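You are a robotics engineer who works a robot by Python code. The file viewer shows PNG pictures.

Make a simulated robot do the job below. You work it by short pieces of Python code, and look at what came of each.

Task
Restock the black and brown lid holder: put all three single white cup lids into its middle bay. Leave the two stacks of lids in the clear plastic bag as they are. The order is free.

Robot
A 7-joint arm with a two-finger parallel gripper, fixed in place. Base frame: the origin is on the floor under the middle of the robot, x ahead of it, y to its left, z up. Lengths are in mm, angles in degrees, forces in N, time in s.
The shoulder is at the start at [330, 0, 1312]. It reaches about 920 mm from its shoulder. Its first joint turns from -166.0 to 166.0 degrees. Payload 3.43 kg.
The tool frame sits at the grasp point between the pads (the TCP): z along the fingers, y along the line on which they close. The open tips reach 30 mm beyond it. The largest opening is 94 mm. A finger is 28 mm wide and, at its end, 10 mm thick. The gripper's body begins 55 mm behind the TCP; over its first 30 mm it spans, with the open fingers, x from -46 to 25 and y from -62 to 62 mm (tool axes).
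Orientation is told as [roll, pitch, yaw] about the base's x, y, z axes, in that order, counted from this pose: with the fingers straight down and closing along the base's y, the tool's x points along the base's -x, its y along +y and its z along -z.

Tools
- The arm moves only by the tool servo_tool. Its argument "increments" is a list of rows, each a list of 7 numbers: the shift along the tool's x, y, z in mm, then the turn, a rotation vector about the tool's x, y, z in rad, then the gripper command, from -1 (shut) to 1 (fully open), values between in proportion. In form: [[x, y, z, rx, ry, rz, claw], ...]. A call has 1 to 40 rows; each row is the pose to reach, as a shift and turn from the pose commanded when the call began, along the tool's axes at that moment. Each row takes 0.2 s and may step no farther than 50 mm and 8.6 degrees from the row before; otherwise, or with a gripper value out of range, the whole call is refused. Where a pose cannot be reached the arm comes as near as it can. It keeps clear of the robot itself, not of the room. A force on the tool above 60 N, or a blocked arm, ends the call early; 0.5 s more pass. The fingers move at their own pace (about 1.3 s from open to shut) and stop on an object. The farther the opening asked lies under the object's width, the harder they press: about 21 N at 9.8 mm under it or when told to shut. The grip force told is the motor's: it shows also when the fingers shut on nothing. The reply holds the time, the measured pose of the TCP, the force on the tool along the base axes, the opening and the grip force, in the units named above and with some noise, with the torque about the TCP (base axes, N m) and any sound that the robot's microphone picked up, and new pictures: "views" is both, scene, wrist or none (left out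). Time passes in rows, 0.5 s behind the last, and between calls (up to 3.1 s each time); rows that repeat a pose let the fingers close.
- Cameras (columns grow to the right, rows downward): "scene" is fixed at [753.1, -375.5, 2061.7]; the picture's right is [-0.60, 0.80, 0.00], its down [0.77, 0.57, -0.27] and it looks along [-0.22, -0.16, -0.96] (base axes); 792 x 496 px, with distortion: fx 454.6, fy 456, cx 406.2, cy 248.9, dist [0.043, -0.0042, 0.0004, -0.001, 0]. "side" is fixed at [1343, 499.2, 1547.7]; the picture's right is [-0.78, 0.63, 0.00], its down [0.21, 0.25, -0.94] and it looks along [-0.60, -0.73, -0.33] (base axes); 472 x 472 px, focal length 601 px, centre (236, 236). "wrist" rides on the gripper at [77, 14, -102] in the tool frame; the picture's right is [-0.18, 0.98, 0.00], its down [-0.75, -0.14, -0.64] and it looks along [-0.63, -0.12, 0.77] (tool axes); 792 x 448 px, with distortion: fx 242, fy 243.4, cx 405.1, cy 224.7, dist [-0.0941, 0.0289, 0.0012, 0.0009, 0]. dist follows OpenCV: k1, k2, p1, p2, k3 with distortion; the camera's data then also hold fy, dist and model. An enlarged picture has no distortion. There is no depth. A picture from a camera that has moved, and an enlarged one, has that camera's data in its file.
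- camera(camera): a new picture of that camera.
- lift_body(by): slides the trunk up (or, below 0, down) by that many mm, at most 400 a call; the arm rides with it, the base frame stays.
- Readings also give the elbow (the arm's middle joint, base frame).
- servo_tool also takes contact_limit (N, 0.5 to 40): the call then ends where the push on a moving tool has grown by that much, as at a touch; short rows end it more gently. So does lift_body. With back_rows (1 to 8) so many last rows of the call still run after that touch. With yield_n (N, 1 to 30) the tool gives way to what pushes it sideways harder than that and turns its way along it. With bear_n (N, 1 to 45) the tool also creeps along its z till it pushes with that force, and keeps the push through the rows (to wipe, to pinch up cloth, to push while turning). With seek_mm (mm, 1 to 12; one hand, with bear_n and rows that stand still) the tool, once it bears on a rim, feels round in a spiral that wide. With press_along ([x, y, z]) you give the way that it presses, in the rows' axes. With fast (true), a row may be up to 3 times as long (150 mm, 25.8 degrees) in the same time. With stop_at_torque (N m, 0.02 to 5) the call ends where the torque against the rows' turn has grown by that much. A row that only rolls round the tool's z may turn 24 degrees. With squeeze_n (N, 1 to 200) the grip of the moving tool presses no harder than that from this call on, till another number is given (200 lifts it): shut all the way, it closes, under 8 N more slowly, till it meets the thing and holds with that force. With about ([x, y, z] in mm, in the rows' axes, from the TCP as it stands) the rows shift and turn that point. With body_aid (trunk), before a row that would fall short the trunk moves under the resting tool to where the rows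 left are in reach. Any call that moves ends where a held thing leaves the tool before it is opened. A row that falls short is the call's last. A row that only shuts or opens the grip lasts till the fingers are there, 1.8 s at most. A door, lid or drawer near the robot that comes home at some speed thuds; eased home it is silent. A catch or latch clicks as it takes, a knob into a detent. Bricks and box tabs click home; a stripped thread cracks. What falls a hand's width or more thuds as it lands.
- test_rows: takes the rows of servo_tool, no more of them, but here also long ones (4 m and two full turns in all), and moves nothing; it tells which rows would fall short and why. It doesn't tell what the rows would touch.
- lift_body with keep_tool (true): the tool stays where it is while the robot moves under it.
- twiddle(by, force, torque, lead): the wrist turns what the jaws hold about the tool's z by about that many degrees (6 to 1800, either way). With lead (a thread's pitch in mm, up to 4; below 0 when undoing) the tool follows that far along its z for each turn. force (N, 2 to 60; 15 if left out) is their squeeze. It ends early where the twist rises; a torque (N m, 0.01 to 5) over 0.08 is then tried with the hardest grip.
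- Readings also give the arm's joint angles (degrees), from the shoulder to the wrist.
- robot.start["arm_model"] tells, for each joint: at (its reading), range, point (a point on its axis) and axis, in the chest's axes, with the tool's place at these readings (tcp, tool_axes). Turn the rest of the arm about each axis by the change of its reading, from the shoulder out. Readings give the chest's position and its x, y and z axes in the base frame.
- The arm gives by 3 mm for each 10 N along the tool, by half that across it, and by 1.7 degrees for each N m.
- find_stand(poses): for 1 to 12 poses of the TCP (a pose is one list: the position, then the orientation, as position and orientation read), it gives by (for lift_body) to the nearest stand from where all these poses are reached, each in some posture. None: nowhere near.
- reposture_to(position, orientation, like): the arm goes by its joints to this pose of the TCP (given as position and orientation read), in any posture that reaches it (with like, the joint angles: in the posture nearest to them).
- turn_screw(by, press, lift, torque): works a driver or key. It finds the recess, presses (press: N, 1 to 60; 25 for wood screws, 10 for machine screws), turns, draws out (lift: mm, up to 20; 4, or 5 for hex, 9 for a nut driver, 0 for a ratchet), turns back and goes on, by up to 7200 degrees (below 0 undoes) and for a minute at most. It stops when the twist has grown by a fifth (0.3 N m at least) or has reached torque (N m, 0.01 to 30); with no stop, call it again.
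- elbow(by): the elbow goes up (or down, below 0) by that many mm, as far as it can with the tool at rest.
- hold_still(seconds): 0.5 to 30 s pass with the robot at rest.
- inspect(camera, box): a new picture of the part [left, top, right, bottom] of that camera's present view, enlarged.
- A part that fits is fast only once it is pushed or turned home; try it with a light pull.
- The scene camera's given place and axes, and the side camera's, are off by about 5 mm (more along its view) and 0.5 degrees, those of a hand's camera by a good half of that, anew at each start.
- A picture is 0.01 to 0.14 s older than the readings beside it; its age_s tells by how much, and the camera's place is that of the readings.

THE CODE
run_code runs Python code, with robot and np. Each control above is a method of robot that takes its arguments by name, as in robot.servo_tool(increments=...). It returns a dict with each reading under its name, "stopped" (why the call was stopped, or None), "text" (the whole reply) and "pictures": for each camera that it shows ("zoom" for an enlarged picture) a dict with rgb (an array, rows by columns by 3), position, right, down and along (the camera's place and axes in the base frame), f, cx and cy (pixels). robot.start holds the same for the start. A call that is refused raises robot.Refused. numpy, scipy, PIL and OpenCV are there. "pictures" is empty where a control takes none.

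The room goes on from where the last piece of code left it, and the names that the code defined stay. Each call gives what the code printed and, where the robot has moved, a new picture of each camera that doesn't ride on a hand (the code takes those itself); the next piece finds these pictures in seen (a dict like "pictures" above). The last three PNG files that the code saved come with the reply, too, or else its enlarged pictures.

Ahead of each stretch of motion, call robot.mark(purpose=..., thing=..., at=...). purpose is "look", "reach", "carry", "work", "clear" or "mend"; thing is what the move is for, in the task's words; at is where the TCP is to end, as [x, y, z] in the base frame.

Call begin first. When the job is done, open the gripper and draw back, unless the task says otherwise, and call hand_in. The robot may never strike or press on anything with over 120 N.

Request:
begin()

```text
The code runs in /workdir/runs/start0.
clock: 0.0
position: [261.2, -394.3, 1458.0]
orientation: [-0.1, 0.0, 0.1]
wrist_force: [0.1, -1.1, 0.0]
wrist_torque: [0.0, 0.03, -0.02]
width: 93.9
gripper_force: 0.0
joint angles: [44.5, 120.2, 53.7, 104.3, 48.6, 111.8, 12.8]
elbow: [531.1, -238.2, 1514.0]
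trunk travel left (down, up): [-507.0, 103.0]
chest position: [330.7, 1.4, 1312.2]
chest axes: [[1.0, 0.0002, -0.0001], [-0.0002, 1.0, 0.0001], [0.0001, -0.0001, 1.0]]
at 0 s; pictures: scene, side
```

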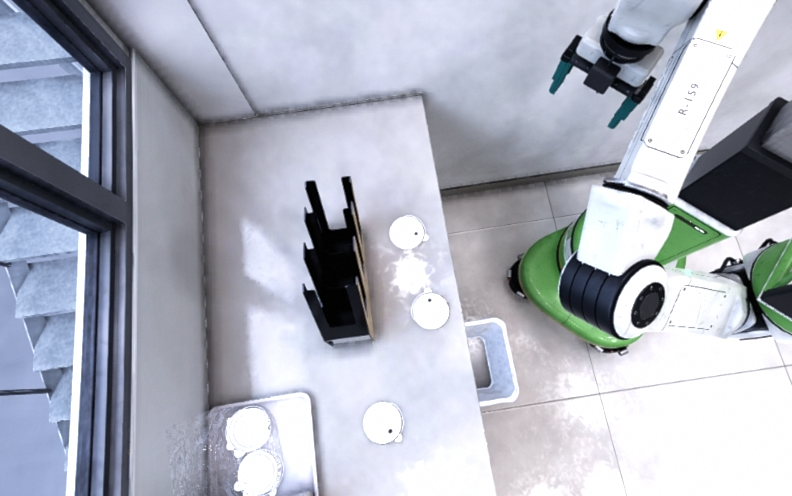

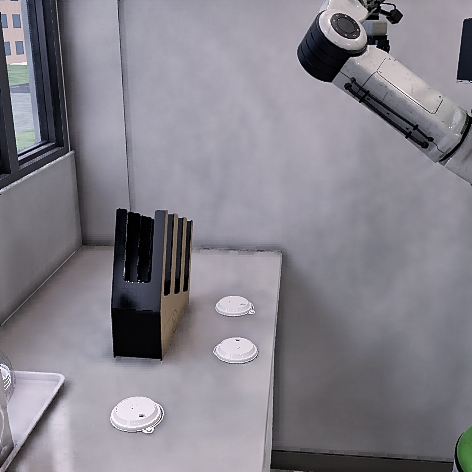

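```python
from PIL import Image
import json
print(robot.start.keys())
print(robot.start['arm_model'])
for k,v in robot.start['pictures'].items():
    print(k,{a:b for a,b in v.items() if a!='rgb'})
def sv(p,n): Image.fromarray(np.asarray(p['rgb']).astype(np.uint8)).save(n)
z1=robot.inspect(camera='scene',box=[270,160,470,360])['pictures']['zoom']; sv(z1,'z1.png')
z2=robot.inspect(camera='side',box=[90,190,280,380])['pictures']['zoom']; sv(z2,'z2.png')
w=robot.camera(camera='wrist')['pictures']['wrist']; sv(w,'w.png')
print({a:b for a,b in z1.items() if a!='rgb'},z1['rgb'].shape)
print({a:b for a,b in w.items() if a!='rgb'})
```

```text
dict_keys(['stopped', 'text', 'clock', 'position', 'orientation', 'wrist_force', 'wrist_torque', 'width', 'gripper_force', 'joint angles', 'elbow', 'trunk travel left (down, up)', 'chest position', 'chest axes', 'pictures', 'arm_model'])
{'at': [44.49, 120.16, 53.72, 104.34, 48.64, 111.8, 12.75], 'range': [[-164.0, 164.0], [-66.0, 124.0], [-147.0, 147.0], [2.0, 147.0], [-164.0, 164.0], [-115.0, 115.0], [-172.0, 172.0]], 'point': [[-0.2, 0.1, 100.3], [-0.2, 0.1, 0.3], [68.5, -67.3, 56.2], [199.5, -238.4, 205.9], [119.4, -285.5, 268.0], [-69.0, -394.4, 351.0], [-69.0, -394.4, 281.0]], 'axis': [[0.0001, -0.0001, -1.0], [-0.7008, -0.7133, 0.0], [0.6167, -0.6059, 0.5025], [-0.1257, -0.706, -0.697], [-0.9056, -0.2052, 0.3712], [0.221, -0.9753, 0.0], [0.0002, 0.0, -1.0]], 'slides': [False, False, False, False, False, False, False], 'tcp': [-68.9, -394.4, 146.0], 'tool_axes': [[-1.0, -0.0002, -0.0002], [-0.0002, 1.0, 0.0], [0.0002, 0.0, -1.0]]}
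scene {'position': array([ 753.1, -375.5, 2061.7]), 'right': array([-0.5963,  0.8028,  0.    ]), 'down': array([ 0.7733,  0.5744, -0.2684]), 'along': array([-0.2155, -0.1601, -0.9633]), 'f': 454.6, 'cx': 406.2, 'cy': 248.9, 'fy': 456.0, 'dist': array([ 0.043 , -0.0042,  0.0004, -0.001 ,  0.    ]), 'model': 'radial', 'age_s': 0.07}
wrist {'position': array([ 183.9, -377.9, 1557.4]), 'right': array([0.183 , 0.9831, 0.0024]), 'down': array([ 0.7533, -0.1418,  0.6421]), 'along': array([ 0.6316, -0.1157, -0.7666]), 'f': 242.0, 'cx': 405.1, 'cy': 224.7, 'fy': 243.4, 'dist': array([-0.0941,  0.0289,  0.0012,  0.0009,  0.    ]), 'model': 'radial', 'age_s': 0.02}
side {'position': array([1343. ,  499.2, 1547.7]), 'right': array([-0.775,  0.632,  0.   ]), 'down': array([ 0.2071,  0.254 , -0.9448]), 'along': array([-0.5971, -0.7322, -0.3277]), 'f': 601.1, 'cx': 236.0, 'cy': 236.0, 'age_s': 0.088}
{'position': array([ 753.1, -375.5, 2061.7]), 'right': array([-0.5963,  0.8028,  0.    ]), 'down': array([ 0.7733,  0.5744, -0.2684]), 'along': array([-0.2155, -0.1601, -0.9633]), 'f': 1138.9, 'cx': 485.9, 'cy': 221.5, 'age_s': 0.07} (498, 792, 3)
{'position': array([ 183.9, -377.9, 1557.4]), 'right': array([0.183 , 0.9831, 0.0024]), 'down': array([ 0.7533, -0.1418,  0.6421]), 'along': array([ 0.6316, -0.1157, -0.7666]), 'f': 242.0, 'cx': 405.1, 'cy': 224.7, 'fy': 243.4, 'dist': array([-0.0941,  0.0289,  0.0012,  0.0009,  0.    ]), 'model': 'radial', 'age_s': 0.02}
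at 0 s; pictures: z1.png, z2.png, w.png
```

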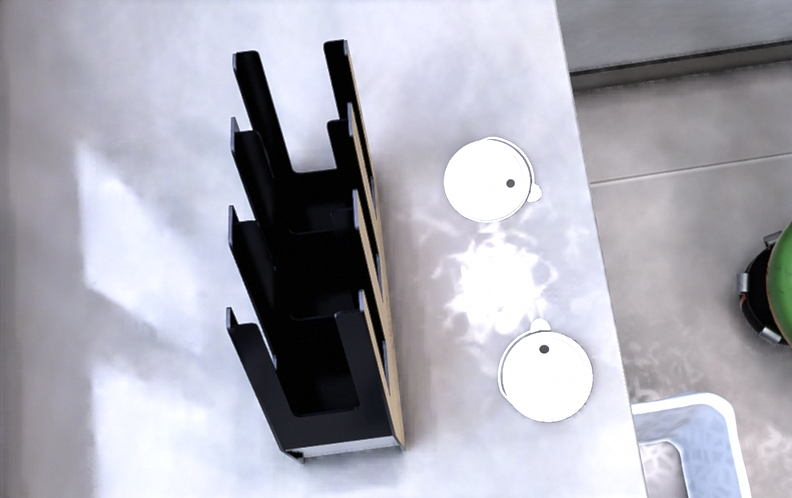

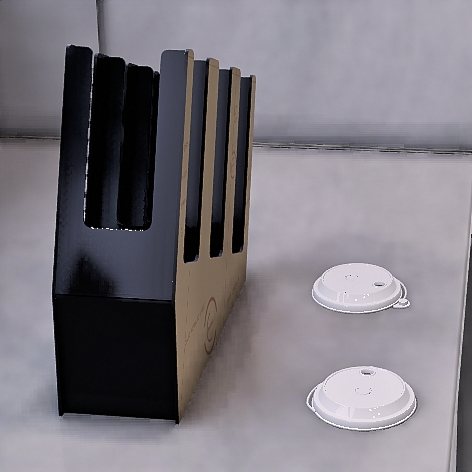

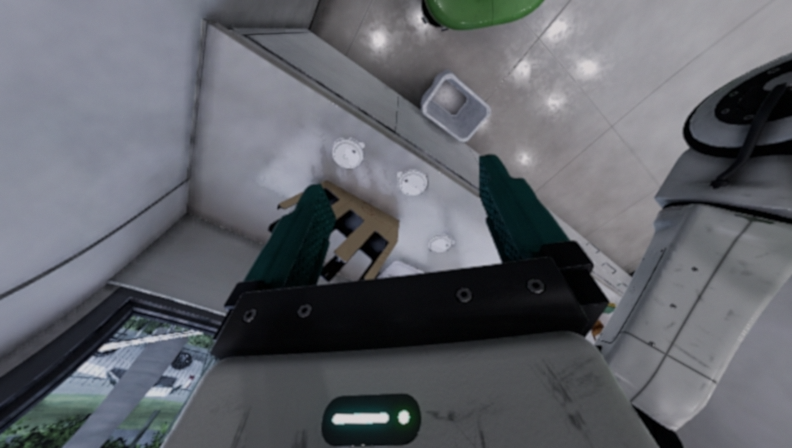

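```python
import cv2
def up(p,n,s=2,gamma=1.0):
    a=np.asarray(p['rgb']).astype(np.float32)/255
    a=(a**gamma*255).astype(np.uint8)
    Image.fromarray(cv2.resize(a,None,fx=s,fy=s,interpolation=cv2.INTER_CUBIC)).save(n)
zs=robot.inspect(camera='scene',box=[285,168,395,355])['pictures']['zoom']; up(zs,'z1.png',2,0.5)
zd=robot.inspect(camera='side',box=[70,198,240,368])['pictures']['zoom']; up(zd,'z2.png',2,0.55)
zw=robot.inspect(camera='wrist',box=[250,130,470,290])['pictures']['zoom']; up(zw,'z3.png',2,0.7)
for z in (zs,zd,zw): print({a:b for a,b in z.items() if a!='rgb'},z['rgb'].shape)
```

```text
{'position': array([ 753.1, -375.5, 2061.7]), 'right': array([-0.5963,  0.8028,  0.    ]), 'down': array([ 0.7733,  0.5744, -0.2684]), 'along': array([-0.2155, -0.1601, -0.9633]), 'f': 1217.7, 'cx': 572.5, 'cy': 215.5, 'age_s': 0.07} (498, 792, 3)
{'position': array([1343. ,  499.2, 1547.7]), 'right': array([-0.775,  0.632,  0.   ]), 'down': array([ 0.2071,  0.254 , -0.9448]), 'along': array([-0.5971, -0.7322, -0.3277]), 'f': 1669.0, 'cx': 460.9, 'cy': 105.5, 'age_s': 0.088} (472, 472, 3)
{'position': array([ 183.9, -377.9, 1557.4]), 'right': array([0.183 , 0.9831, 0.0024]), 'down': array([ 0.7533, -0.1418,  0.6421]), 'along': array([ 0.6316, -0.1157, -0.7666]), 'f': 648.3, 'cx': 525.9, 'cy': 265.9, 'age_s': 0.02} (447, 792, 3)
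at 0 s; pictures: z1.png, z2.png, z3.png
```

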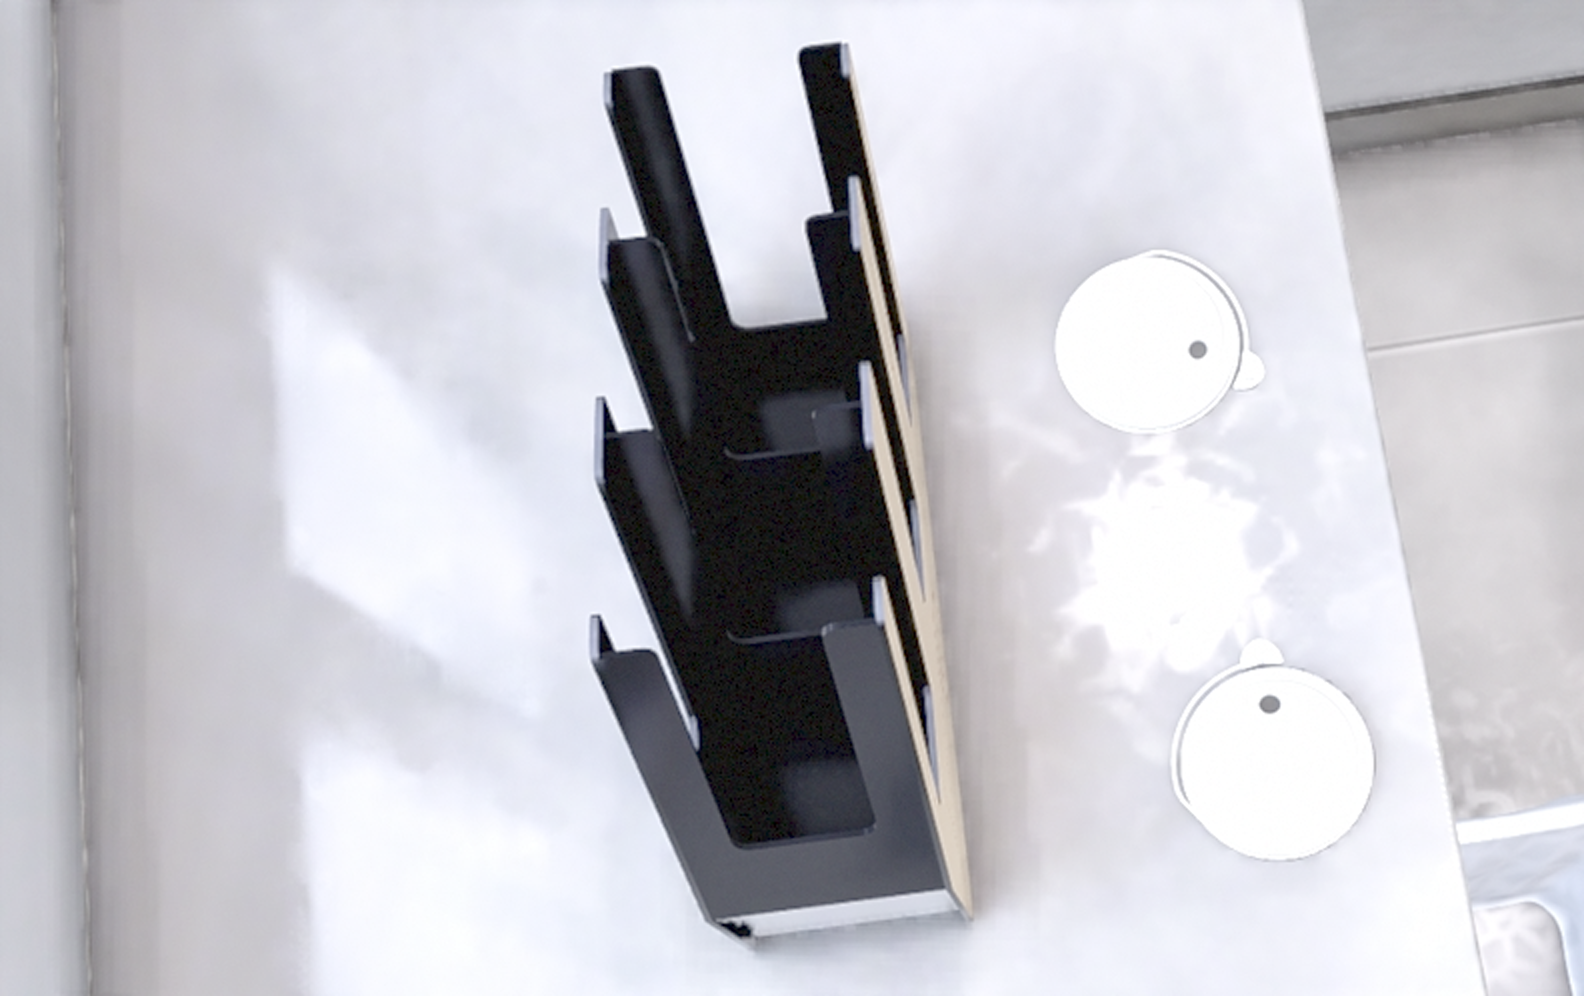

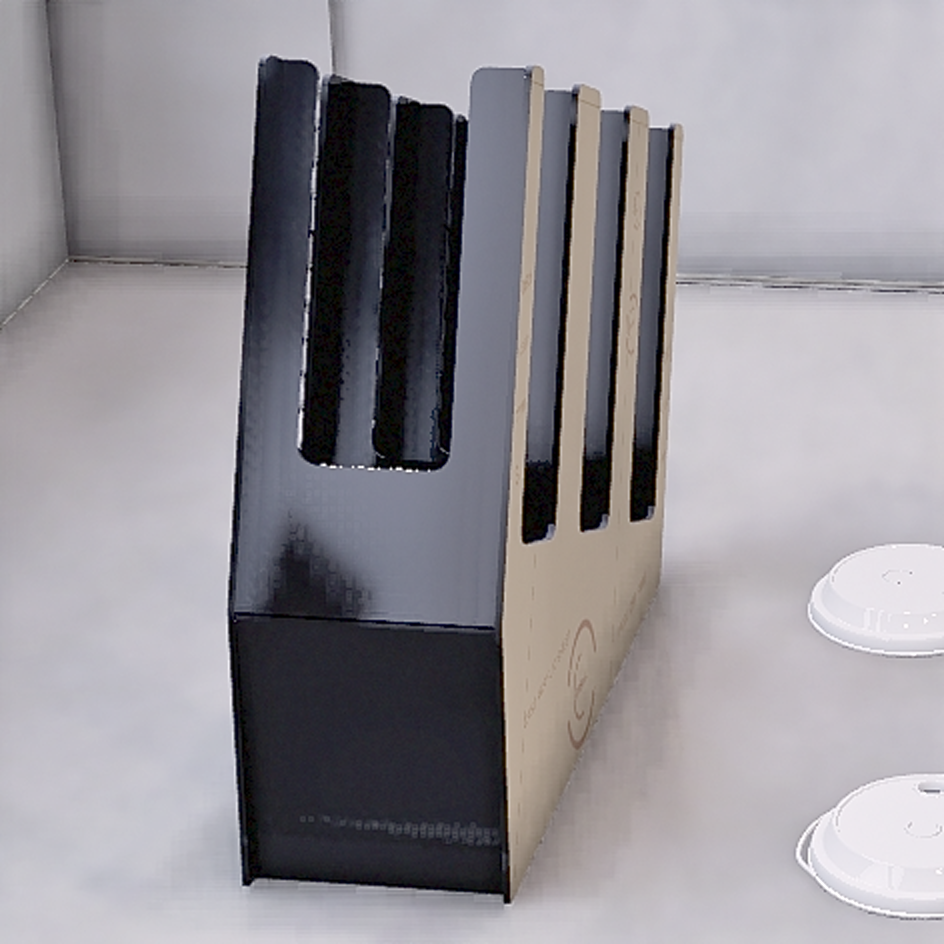

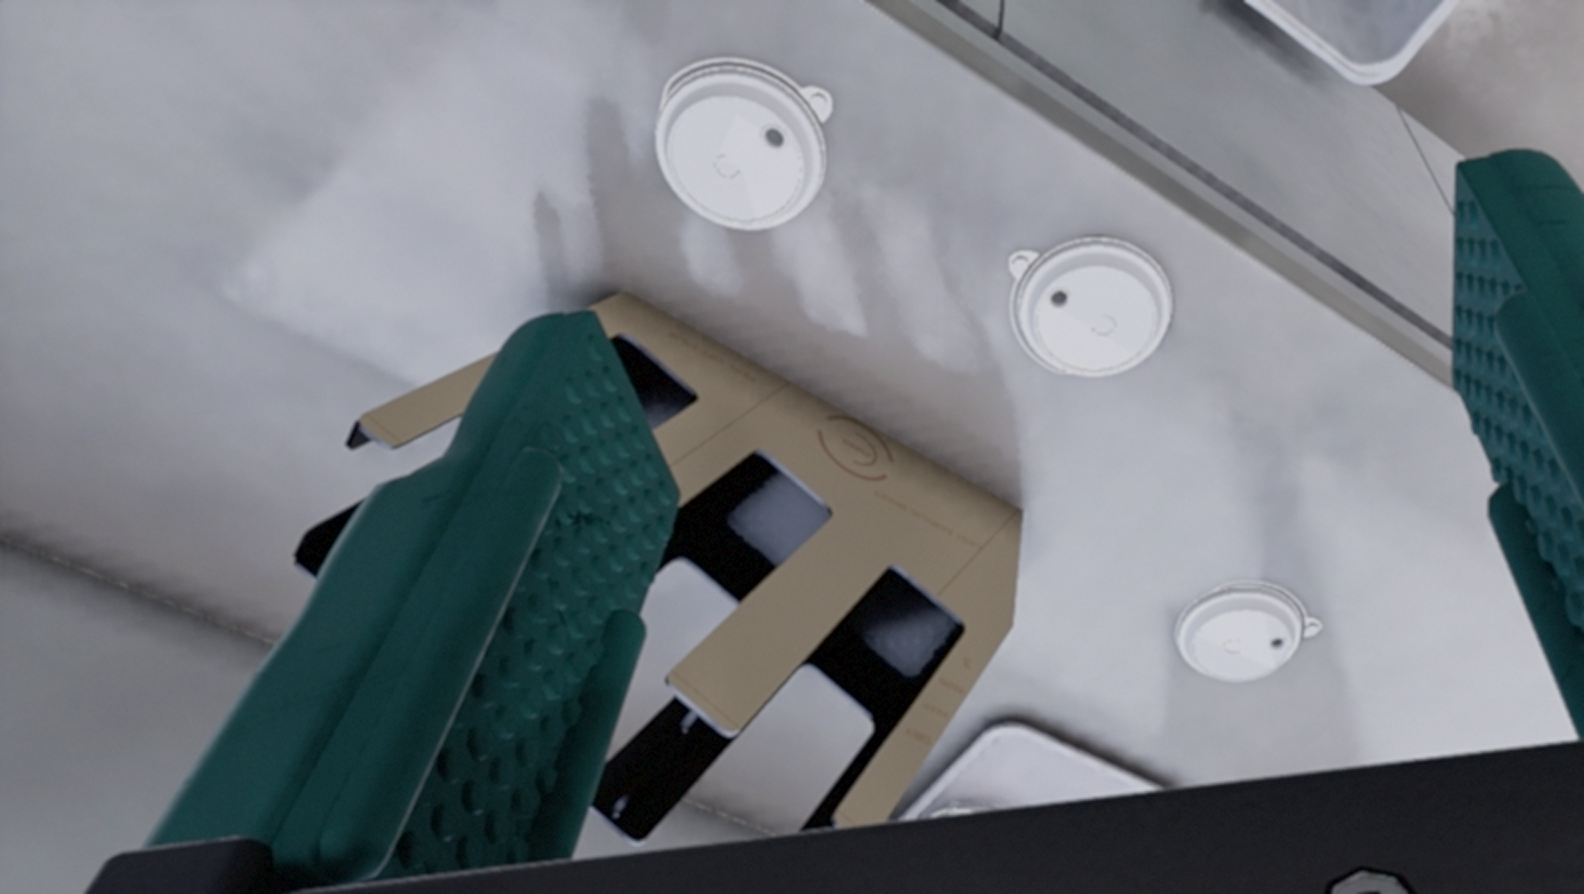

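```python
np.set_printoptions(precision=1,suppress=True,linewidth=150)
def ray(p,u,v,s=1):
    if s!=1: u=(u+0.5)/s-0.5; v=(v+0.5)/s-0.5
    fy=p.get('fy',p['f'])
    if 'dist' in p:
        K=np.array([[p['f'],0,p['cx']],[0,fy,p['cy']],[0,0,1]])
        x,y=cv2.undistortPointsIter(np.array([[[u,v]]],float),K,np.array(p['dist']),None,None,(3,100,1e-9))[0,0]
    else: x=(u-p['cx'])/p['f']; y=(v-p['cy'])/fy
    d=np.array(p['right'])*x+np.array(p['down'])*y+np.array(p['along'])
    return np.array(p['position'],float),d/np.linalg.norm(d)
def tri(*rs):
    A=np.zeros((3,3));b=np.zeros(3)
    for o,d in rs:
        M=np.eye(3)-np.outer(d,d);A+=M;b+=M@o
    x=np.linalg.solve(A,b)
    return x,np.array([np.linalg.norm(np.cross(x-o,d)) for o,d in rs])
def onz(r,z):
    o,d=r; return o+d*(z-o[2])/d[2]
def proj(p,X,s=1):
    X=np.atleast_2d(X)-p['position']
    c=np.stack([X@p['right'],X@p['down'],X@p['along']],1)
    fy=p.get('fy',p['f'])
    K=np.array([[p['f'],0,p['cx']],[0,fy,p['cy']],[0,0,1]])
    uv=cv2.projectPoints(c,np.zeros(3),np.zeros(3),K,np.array(p.get('dist',np.zeros(5)),float))[0][:,0]
    return (uv+0.5)*s-0.5
P={
'br_bot':[(zs,970,920),(zd,509,903),(zw,1022,512)],
'br_kink':[(zs,948,890),(zd,499,628),(zw,1014,622)],
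'bk_bot':[(zs,755,948),(zd,247,885)],
'bk_kink':[(zs,712,922),(zd,233,615)],
'p1n':[(zs,880,622),(zd,528,68)],
'p1f':[(zs,880,578),(zd,540,68),(zw,835,820)],
'p2n':[(zs,868,447),(zd,579,87),(zw,733,735)],
'p2f':[(zs,866,362),(zd,597,90),(zw,666,684)],
'p3n':[(zs,856,248),(zd,630,107)],
'p3f':[(zs,853,178),(zd,645,110)],
'p4n':[(zs,846,76),(zd,674,125),(zw,393,447)],
'p4f':[(zs,846,44),(zd,681,127),(zw,358,420)],
'br_farbot':[(zw,622,292),(zd,660,585)],
'k1n':[(zs,595,660),(zd,262,60)],
'k2n':[(zs,599,484),(zd,328,76),(zw,637,842)],
'k3n':[(zs,603,280),(zd,397,98)],
'slotM_n':[(zw,832,512),(zd,582,531),(zs,922,600)],
'slotM_f':[(zw,758,450),(zd,608,515),(zs,914,500)],
'slot1_n':[(zw,965,628),(zd,524,544),(zs,938,800)],
'slot1_f':[(zw,892,566),(zd,555,525),(zs,928,686)],
'holeA':[(zs,1197,349),(zw,773,137)],
'holeB':[(zs,1269,704),(zw,1059,298),(zd,932,787)],
}
T={}
for k,v in P.items():
    x,e=tri(*[ray(p,u,vv,2) for p,u,vv in v]); T[k]=x; print(k,x,e)
za=robot.inspect(camera='side',box=[196,288,276,368])['pictures']['zoom']; up(za,'z1.png',2,1.5)
zb=robot.inspect(camera='side',box=[97,375,177,455])['pictures']['zoom']; up(zb,'z2.png',2,1.5)
zc=robot.inspect(camera='scene',box=[320,383,450,465])['pictures']['zoom']; up(zc,'z3.png',2,2)
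```

```text
br_bot [ 736.1 -499.3  858.3] [4.2 2.9 1.9]
br_kink [ 732.2 -502.8  974.2] [2.8 3.2 0.5]
bk_bot [ 808.9 -574.9  857.4] [4.4 4.4]
bk_kink [ 805.8 -577.6  974.4] [3.6 3.6]
p1n [ 674.1 -559.3 1175.5] [2.5 2.5]
p1f [ 660.6 -571.3 1170. ] [2.8 2.9 0.3]
p2n [ 618.6 -612.  1145.1] [1.4 1.  0.8]
p2f [ 591.1 -638.1 1132.6] [2.8 2.3 0.9]
p3n [ 548.4 -678.9 1106. ] [1. 1.]
p3f [ 522.4 -704.  1093.4] [1.8 1.8]
p4n [ 479.5 -744.6 1067.6] [0.9 0.9 0.1]
p4f [ 466.1 -757.2 1061. ] [1.6 1.5 0.3]
br_farbot [ 524.  -705.5  856. ] [1.4 1.4]
k1n [ 748.2 -635.  1175. ] [2.8 2.8]
k2n [ 691.6 -688.8 1144.3] [2.8 1.9 2. ]
k3n [ 622.2 -754.3 1106.4] [1.3 1.3]
slotM_n [ 635.9 -594.   957.3] [2.1 2.4 3.4]
slotM_f [ 597.5 -630.5  939.8] [0.9 2.4 2.9]
slot1_n [ 706.3 -526.6  996.6] [2.8 2.8 3.9]
slot1_f [ 667.3 -563.8  978.8] [1.1 2.6 3.2]
holeA [ 438.4 -577.   881.4] [0.4 0.4]
holeB [ 566.3 -443.   874.8] [3.8 1.4 2.8]
at 0 s; pictures: z1.png, z2.png, z3.png
```

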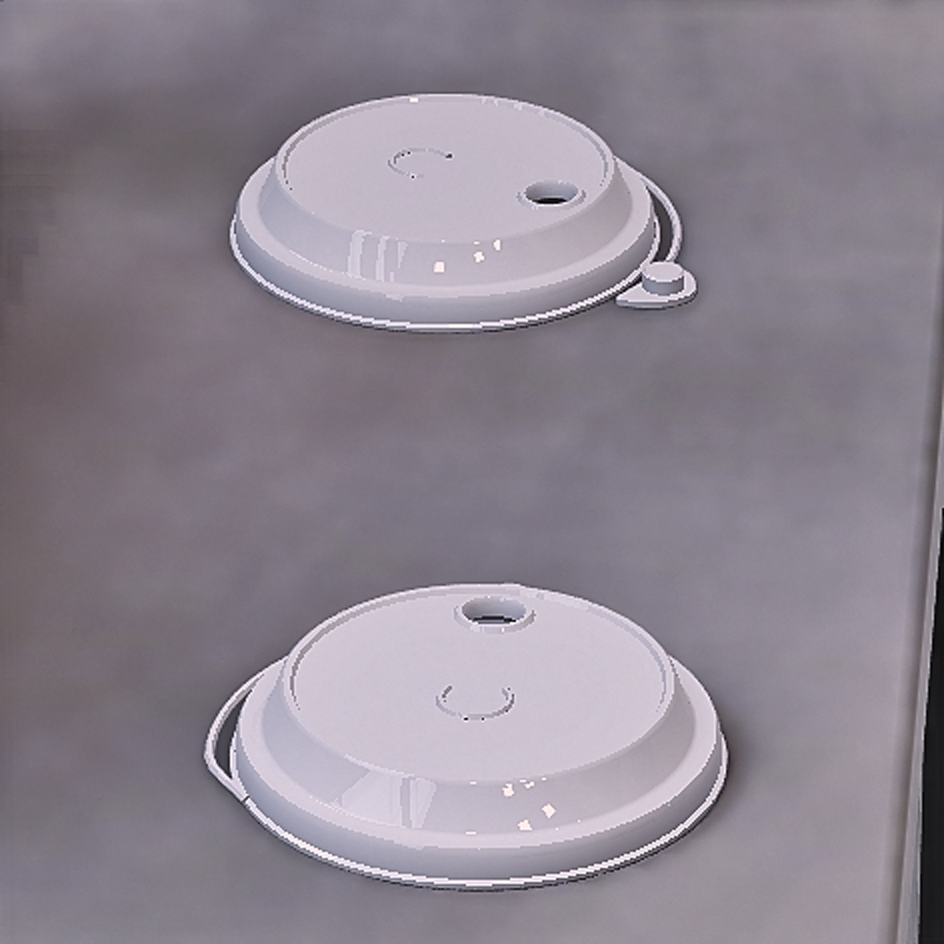

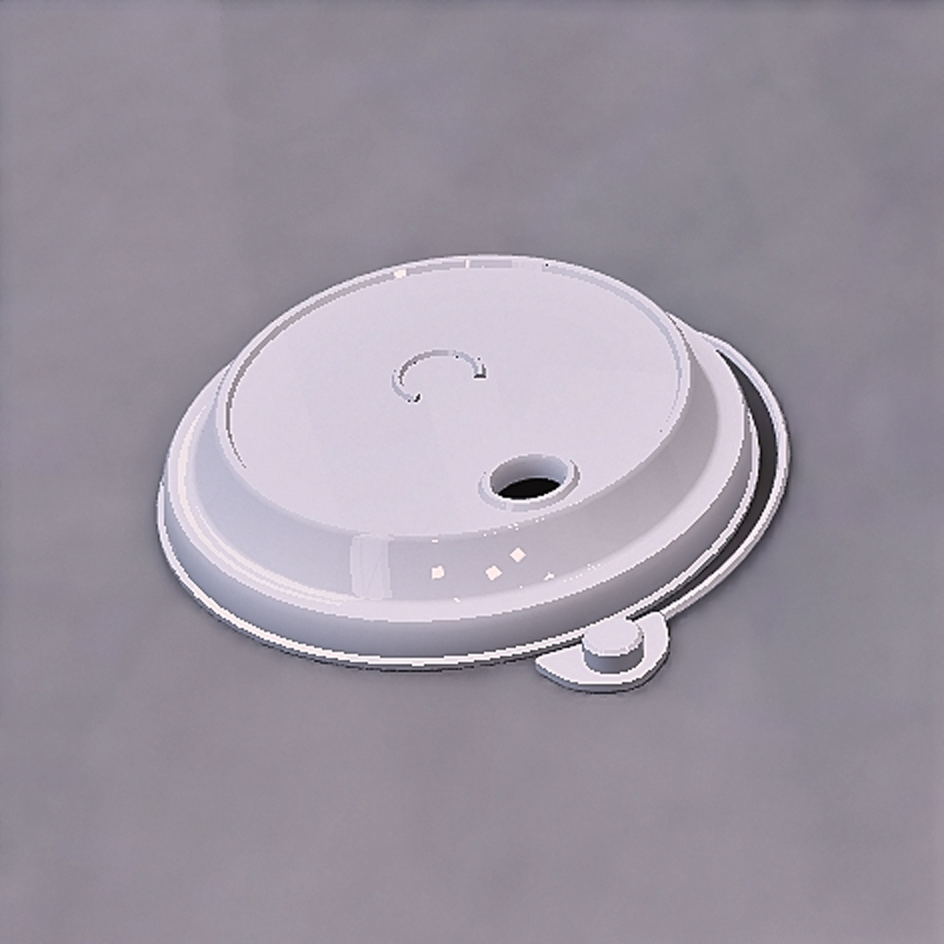

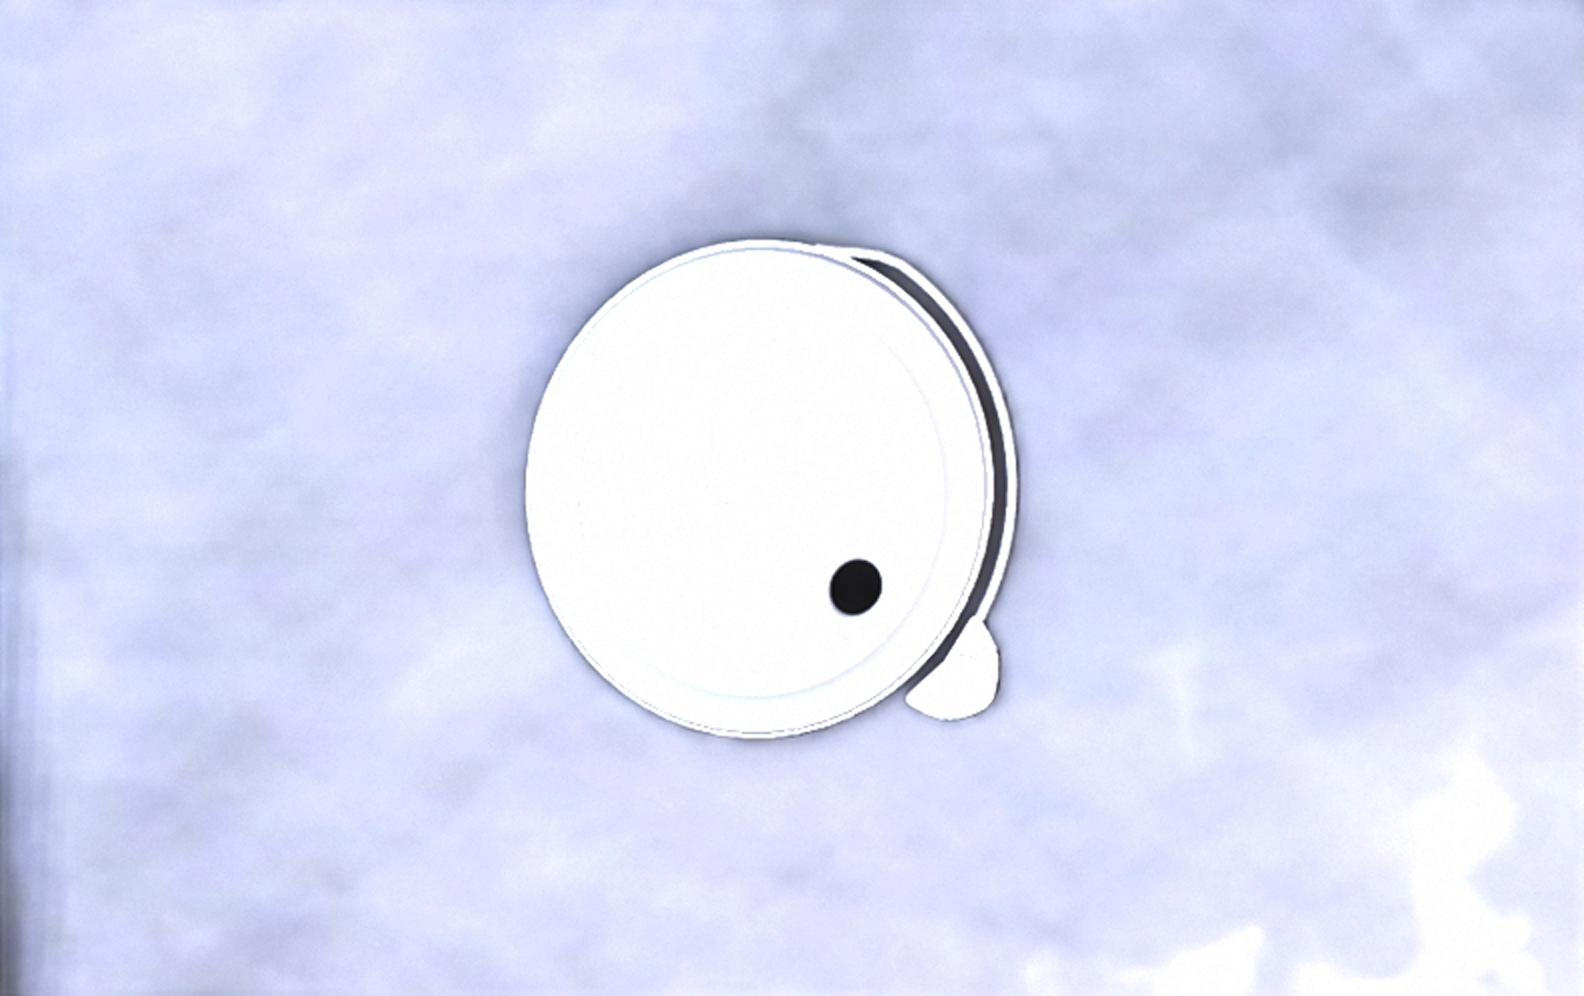

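```python
hc,e=tri(ray(zc,856,587,2),ray(zb,528,484,2),ray(zw,1276,643,2));print('holeC',hc,e)
print('plugC',tri(ray(zb,612,635,2),ray(zw,1312,626,2),ray(zc,955,675,2)))
print('holeA',tri(ray(zs,1197,349,2),ray(zw,773,137,2),ray(za,551,196,2)))
print('holeB',tri(ray(zs,1269,704,2),ray(zw,1059,298,2),ray(za,494,614,2)))
for z in (855,860):
    a=[onz(ray(zc,u,v,2),z) for u,v in [(526,495),(993,485),(760,239),(757,739)]]
    print(z,np.linalg.norm(a[0]-a[1]),np.linalg.norm(a[2]-a[3]),np.mean(a,0))
# side view widths
for p,l,r,c in [(za,(229,240),(660,232),[455,-595,857]),(za,(230,757),(728,765),[585,-430,857]),(za,(273,167),(617,165),[455,-595,875]),(za,(282,685),(673,685),[585,-430,875])]:
    a=ray(p,*l,2);b=ray(p,*r,2)
    print(np.linalg.norm(a[1]-b[1])*np.linalg.norm(np.array(c)-a[0]))
zA=robot.inspect(camera='scene',box=[345,191,475,273])['pictures']['zoom']; up(zA,'z1.png',2,3)
zB=robot.inspect(camera='scene',box=[365,268,495,350])['pictures']['zoom']; up(zB,'z2.png',2,3)
zM=robot.inspect(camera='scene',box=[285,205,395,310])['pictures']['zoom']; up(zM,'z3.png',2,0.4)
```

```text
holeC [ 882.  -335.1  872.8] [6.  3.7 3. ]
plugC (array([ 883.7, -308. ,  860.2]), array([3.9, 1.2, 4.8]))
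holeA (array([ 439.6, -578.9,  874.2]), array([3.1, 1.5, 2.1]))
holeB (array([ 566.4, -442.9,  874.2]), array([3.9, 1.7, 2.7]))
855 94.99924783176748 95.52486732243831 [ 876.1 -357.7  855. ]
860 94.60561541347053 95.12905698299001 [ 875.6 -357.8  860. ]
94.65115937670419
95.3378155485091
75.25335448288962
74.52528061997425
at 0 s; pictures: z1.png, z2.png, z3.png
```

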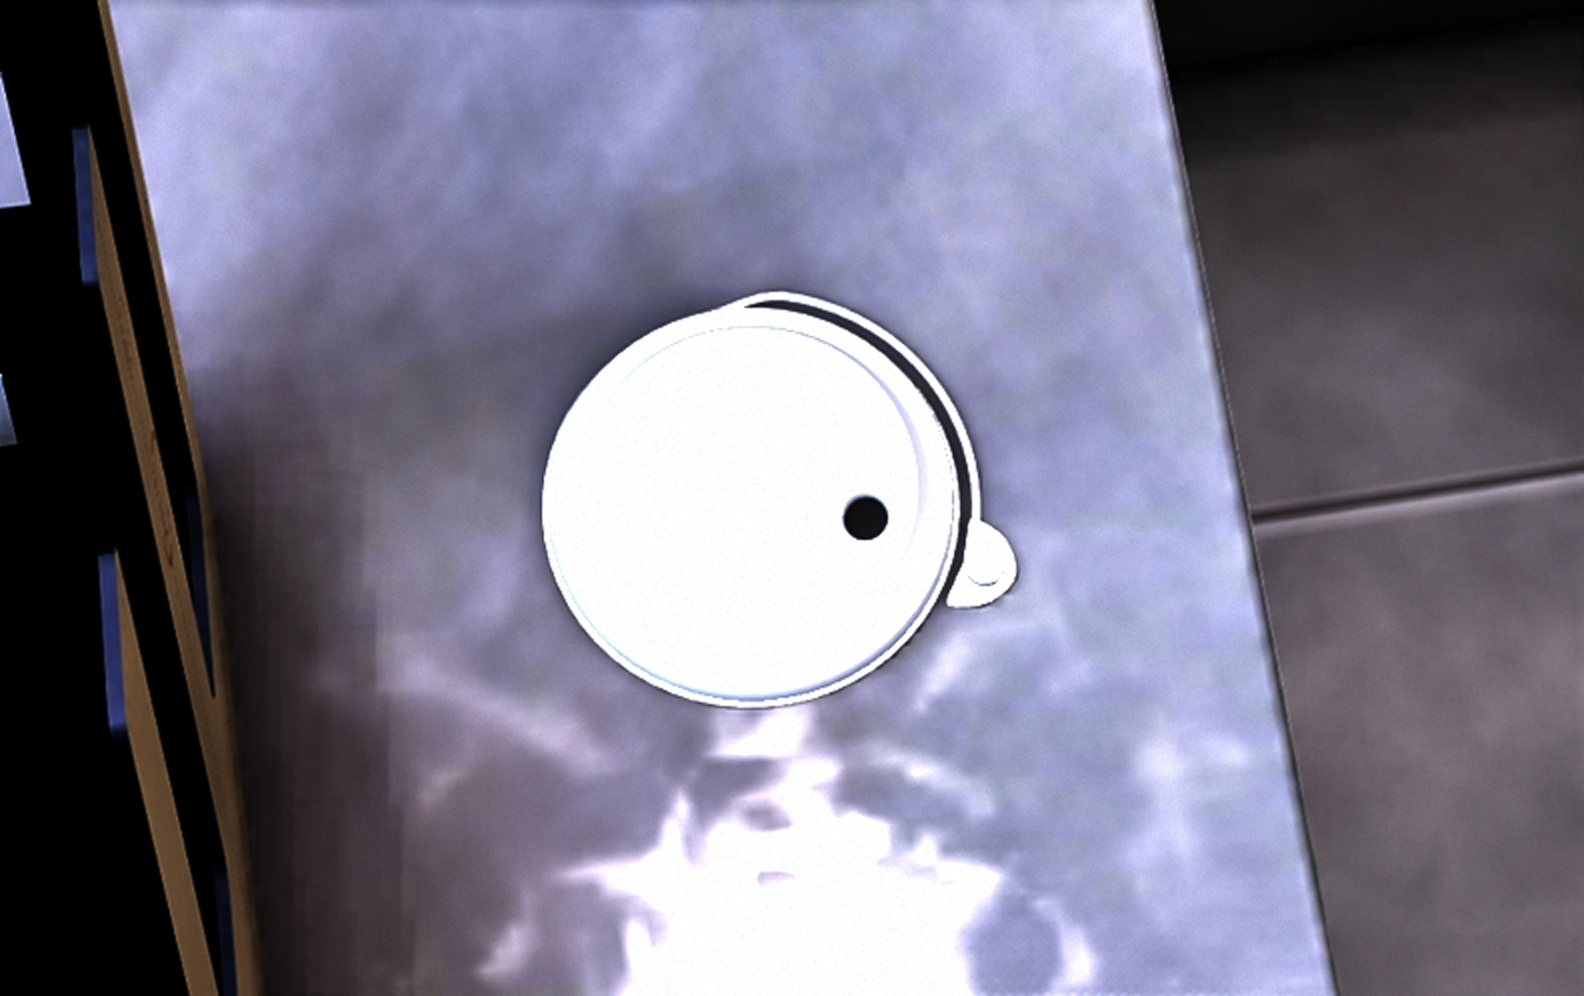

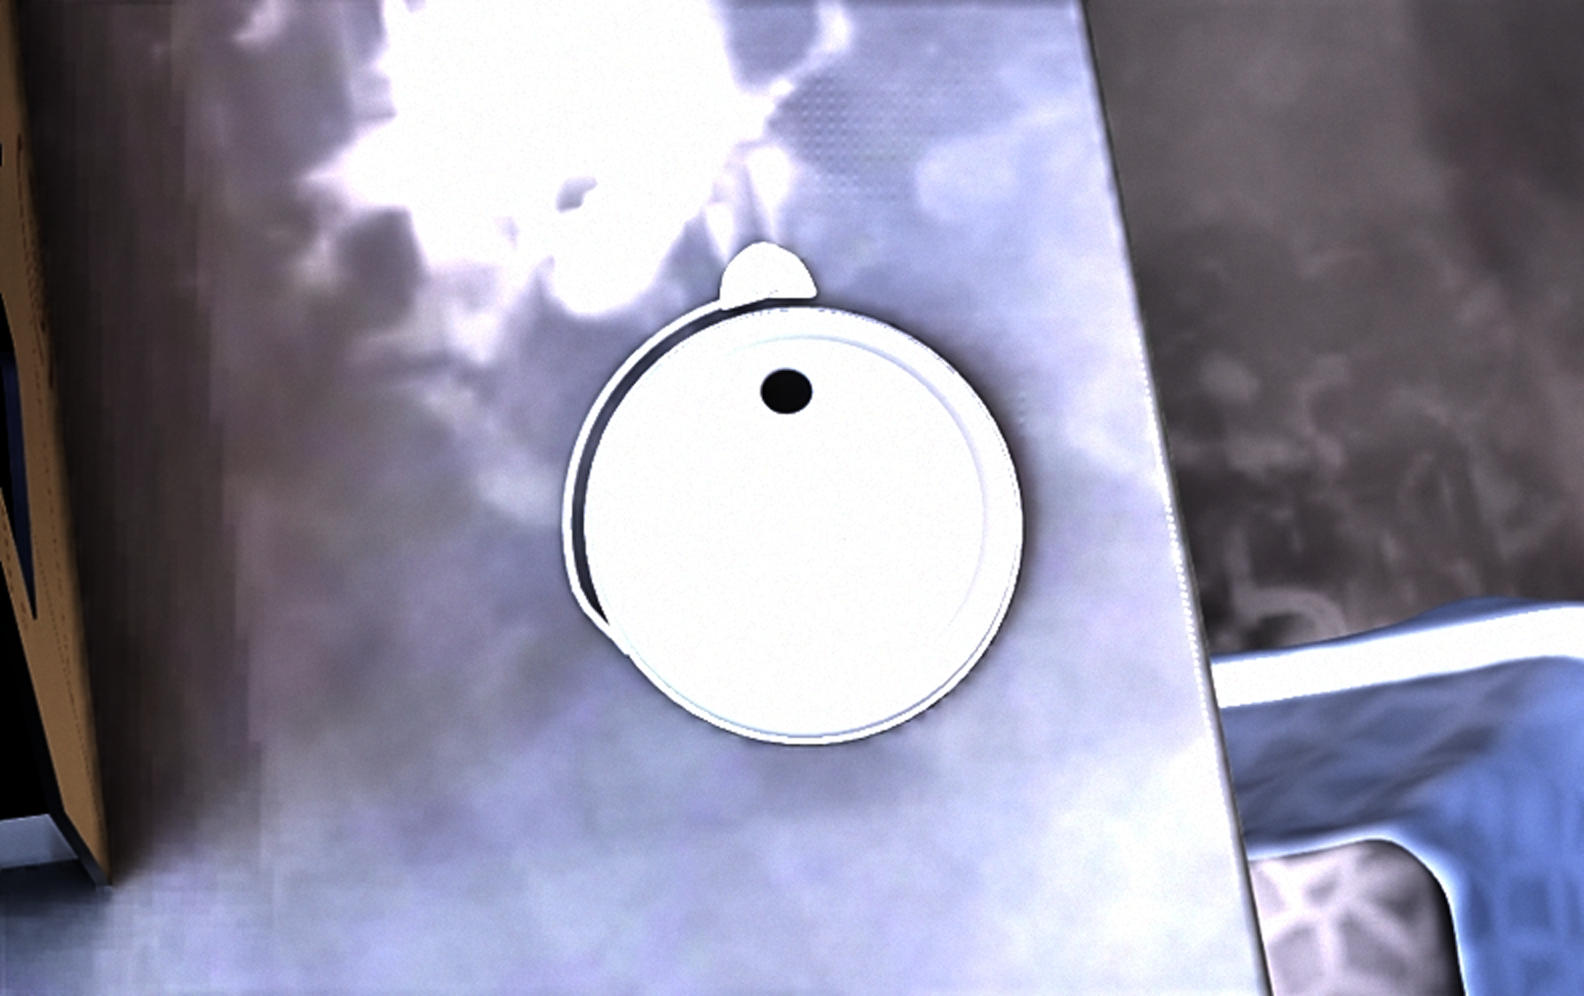

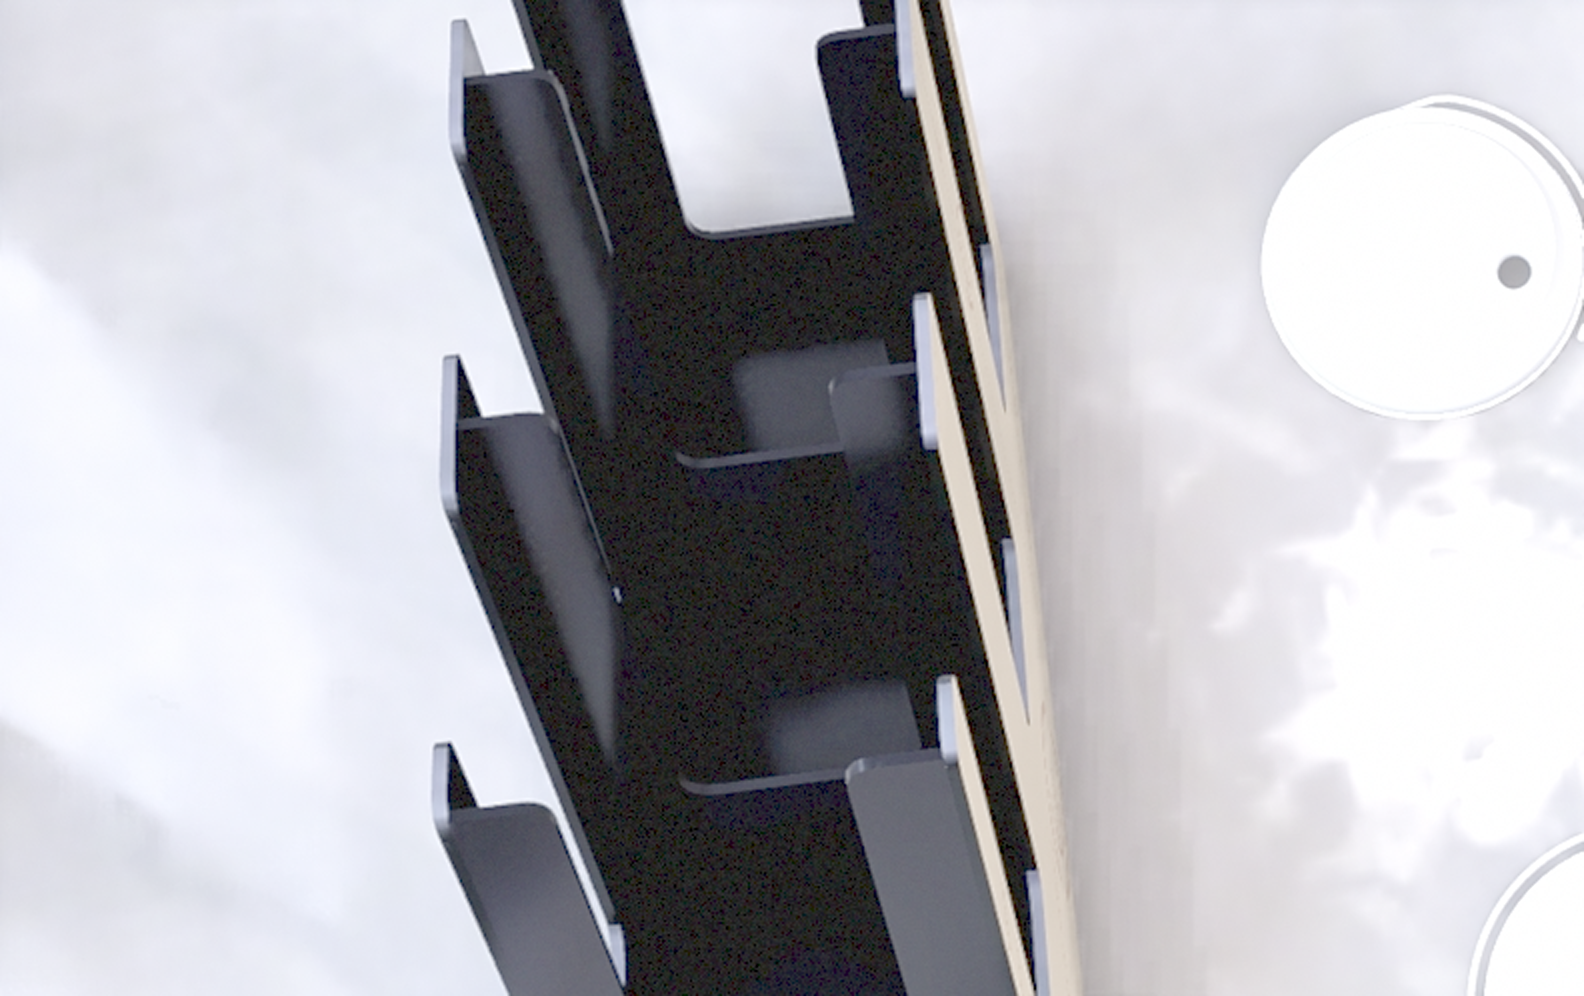

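```python
zg=robot.inspect(camera='scene',box=[520,0,720,135])['pictures']['zoom']; up(zg,'z1.png',2,0.8)
ze=robot.inspect(camera='wrist',box=[300,60,500,200])['pictures']['zoom']; up(ze,'z2.png',2,0.8)
zf=robot.inspect(camera='wrist',box=[320,190,430,275])['pictures']['zoom']; up(zf,'z3.png',2,0.5)
S0=robot.start['pictures']['scene'];D0=robot.start['pictures']['side']
for p,u,v,s in [(zA,1152,0,2),(zA,1252,520,2),(zA,1337,990,2),(zB,1085,0,2),(zB,1272,990,2),(S0,494,494,1),(S0,423,96,1),(D0,281,252,1),(D0,262,470,1),(za,940,520,2),(za,905,940,2)]:
    print(onz(ray(p,u,v,s),857))
```

```text
[ 289.8 -601.3  857. ]
[ 380.  -509.1  857. ]
[ 458.2 -430.8  857. ]
[ 449.  -439.7  857. ]
[ 602.2 -283.9  857. ]
[841.1 -51.  857. ]
[  69.6 -819.8  857. ]
[  71.4 -828.2  857. ]
[ 796.8 -102.6  857. ]
[ 455.4 -438.8  857. ]
[ 569.  -325.2  857. ]
at 0 s; pictures: z1.png, z2.png, z3.png
```

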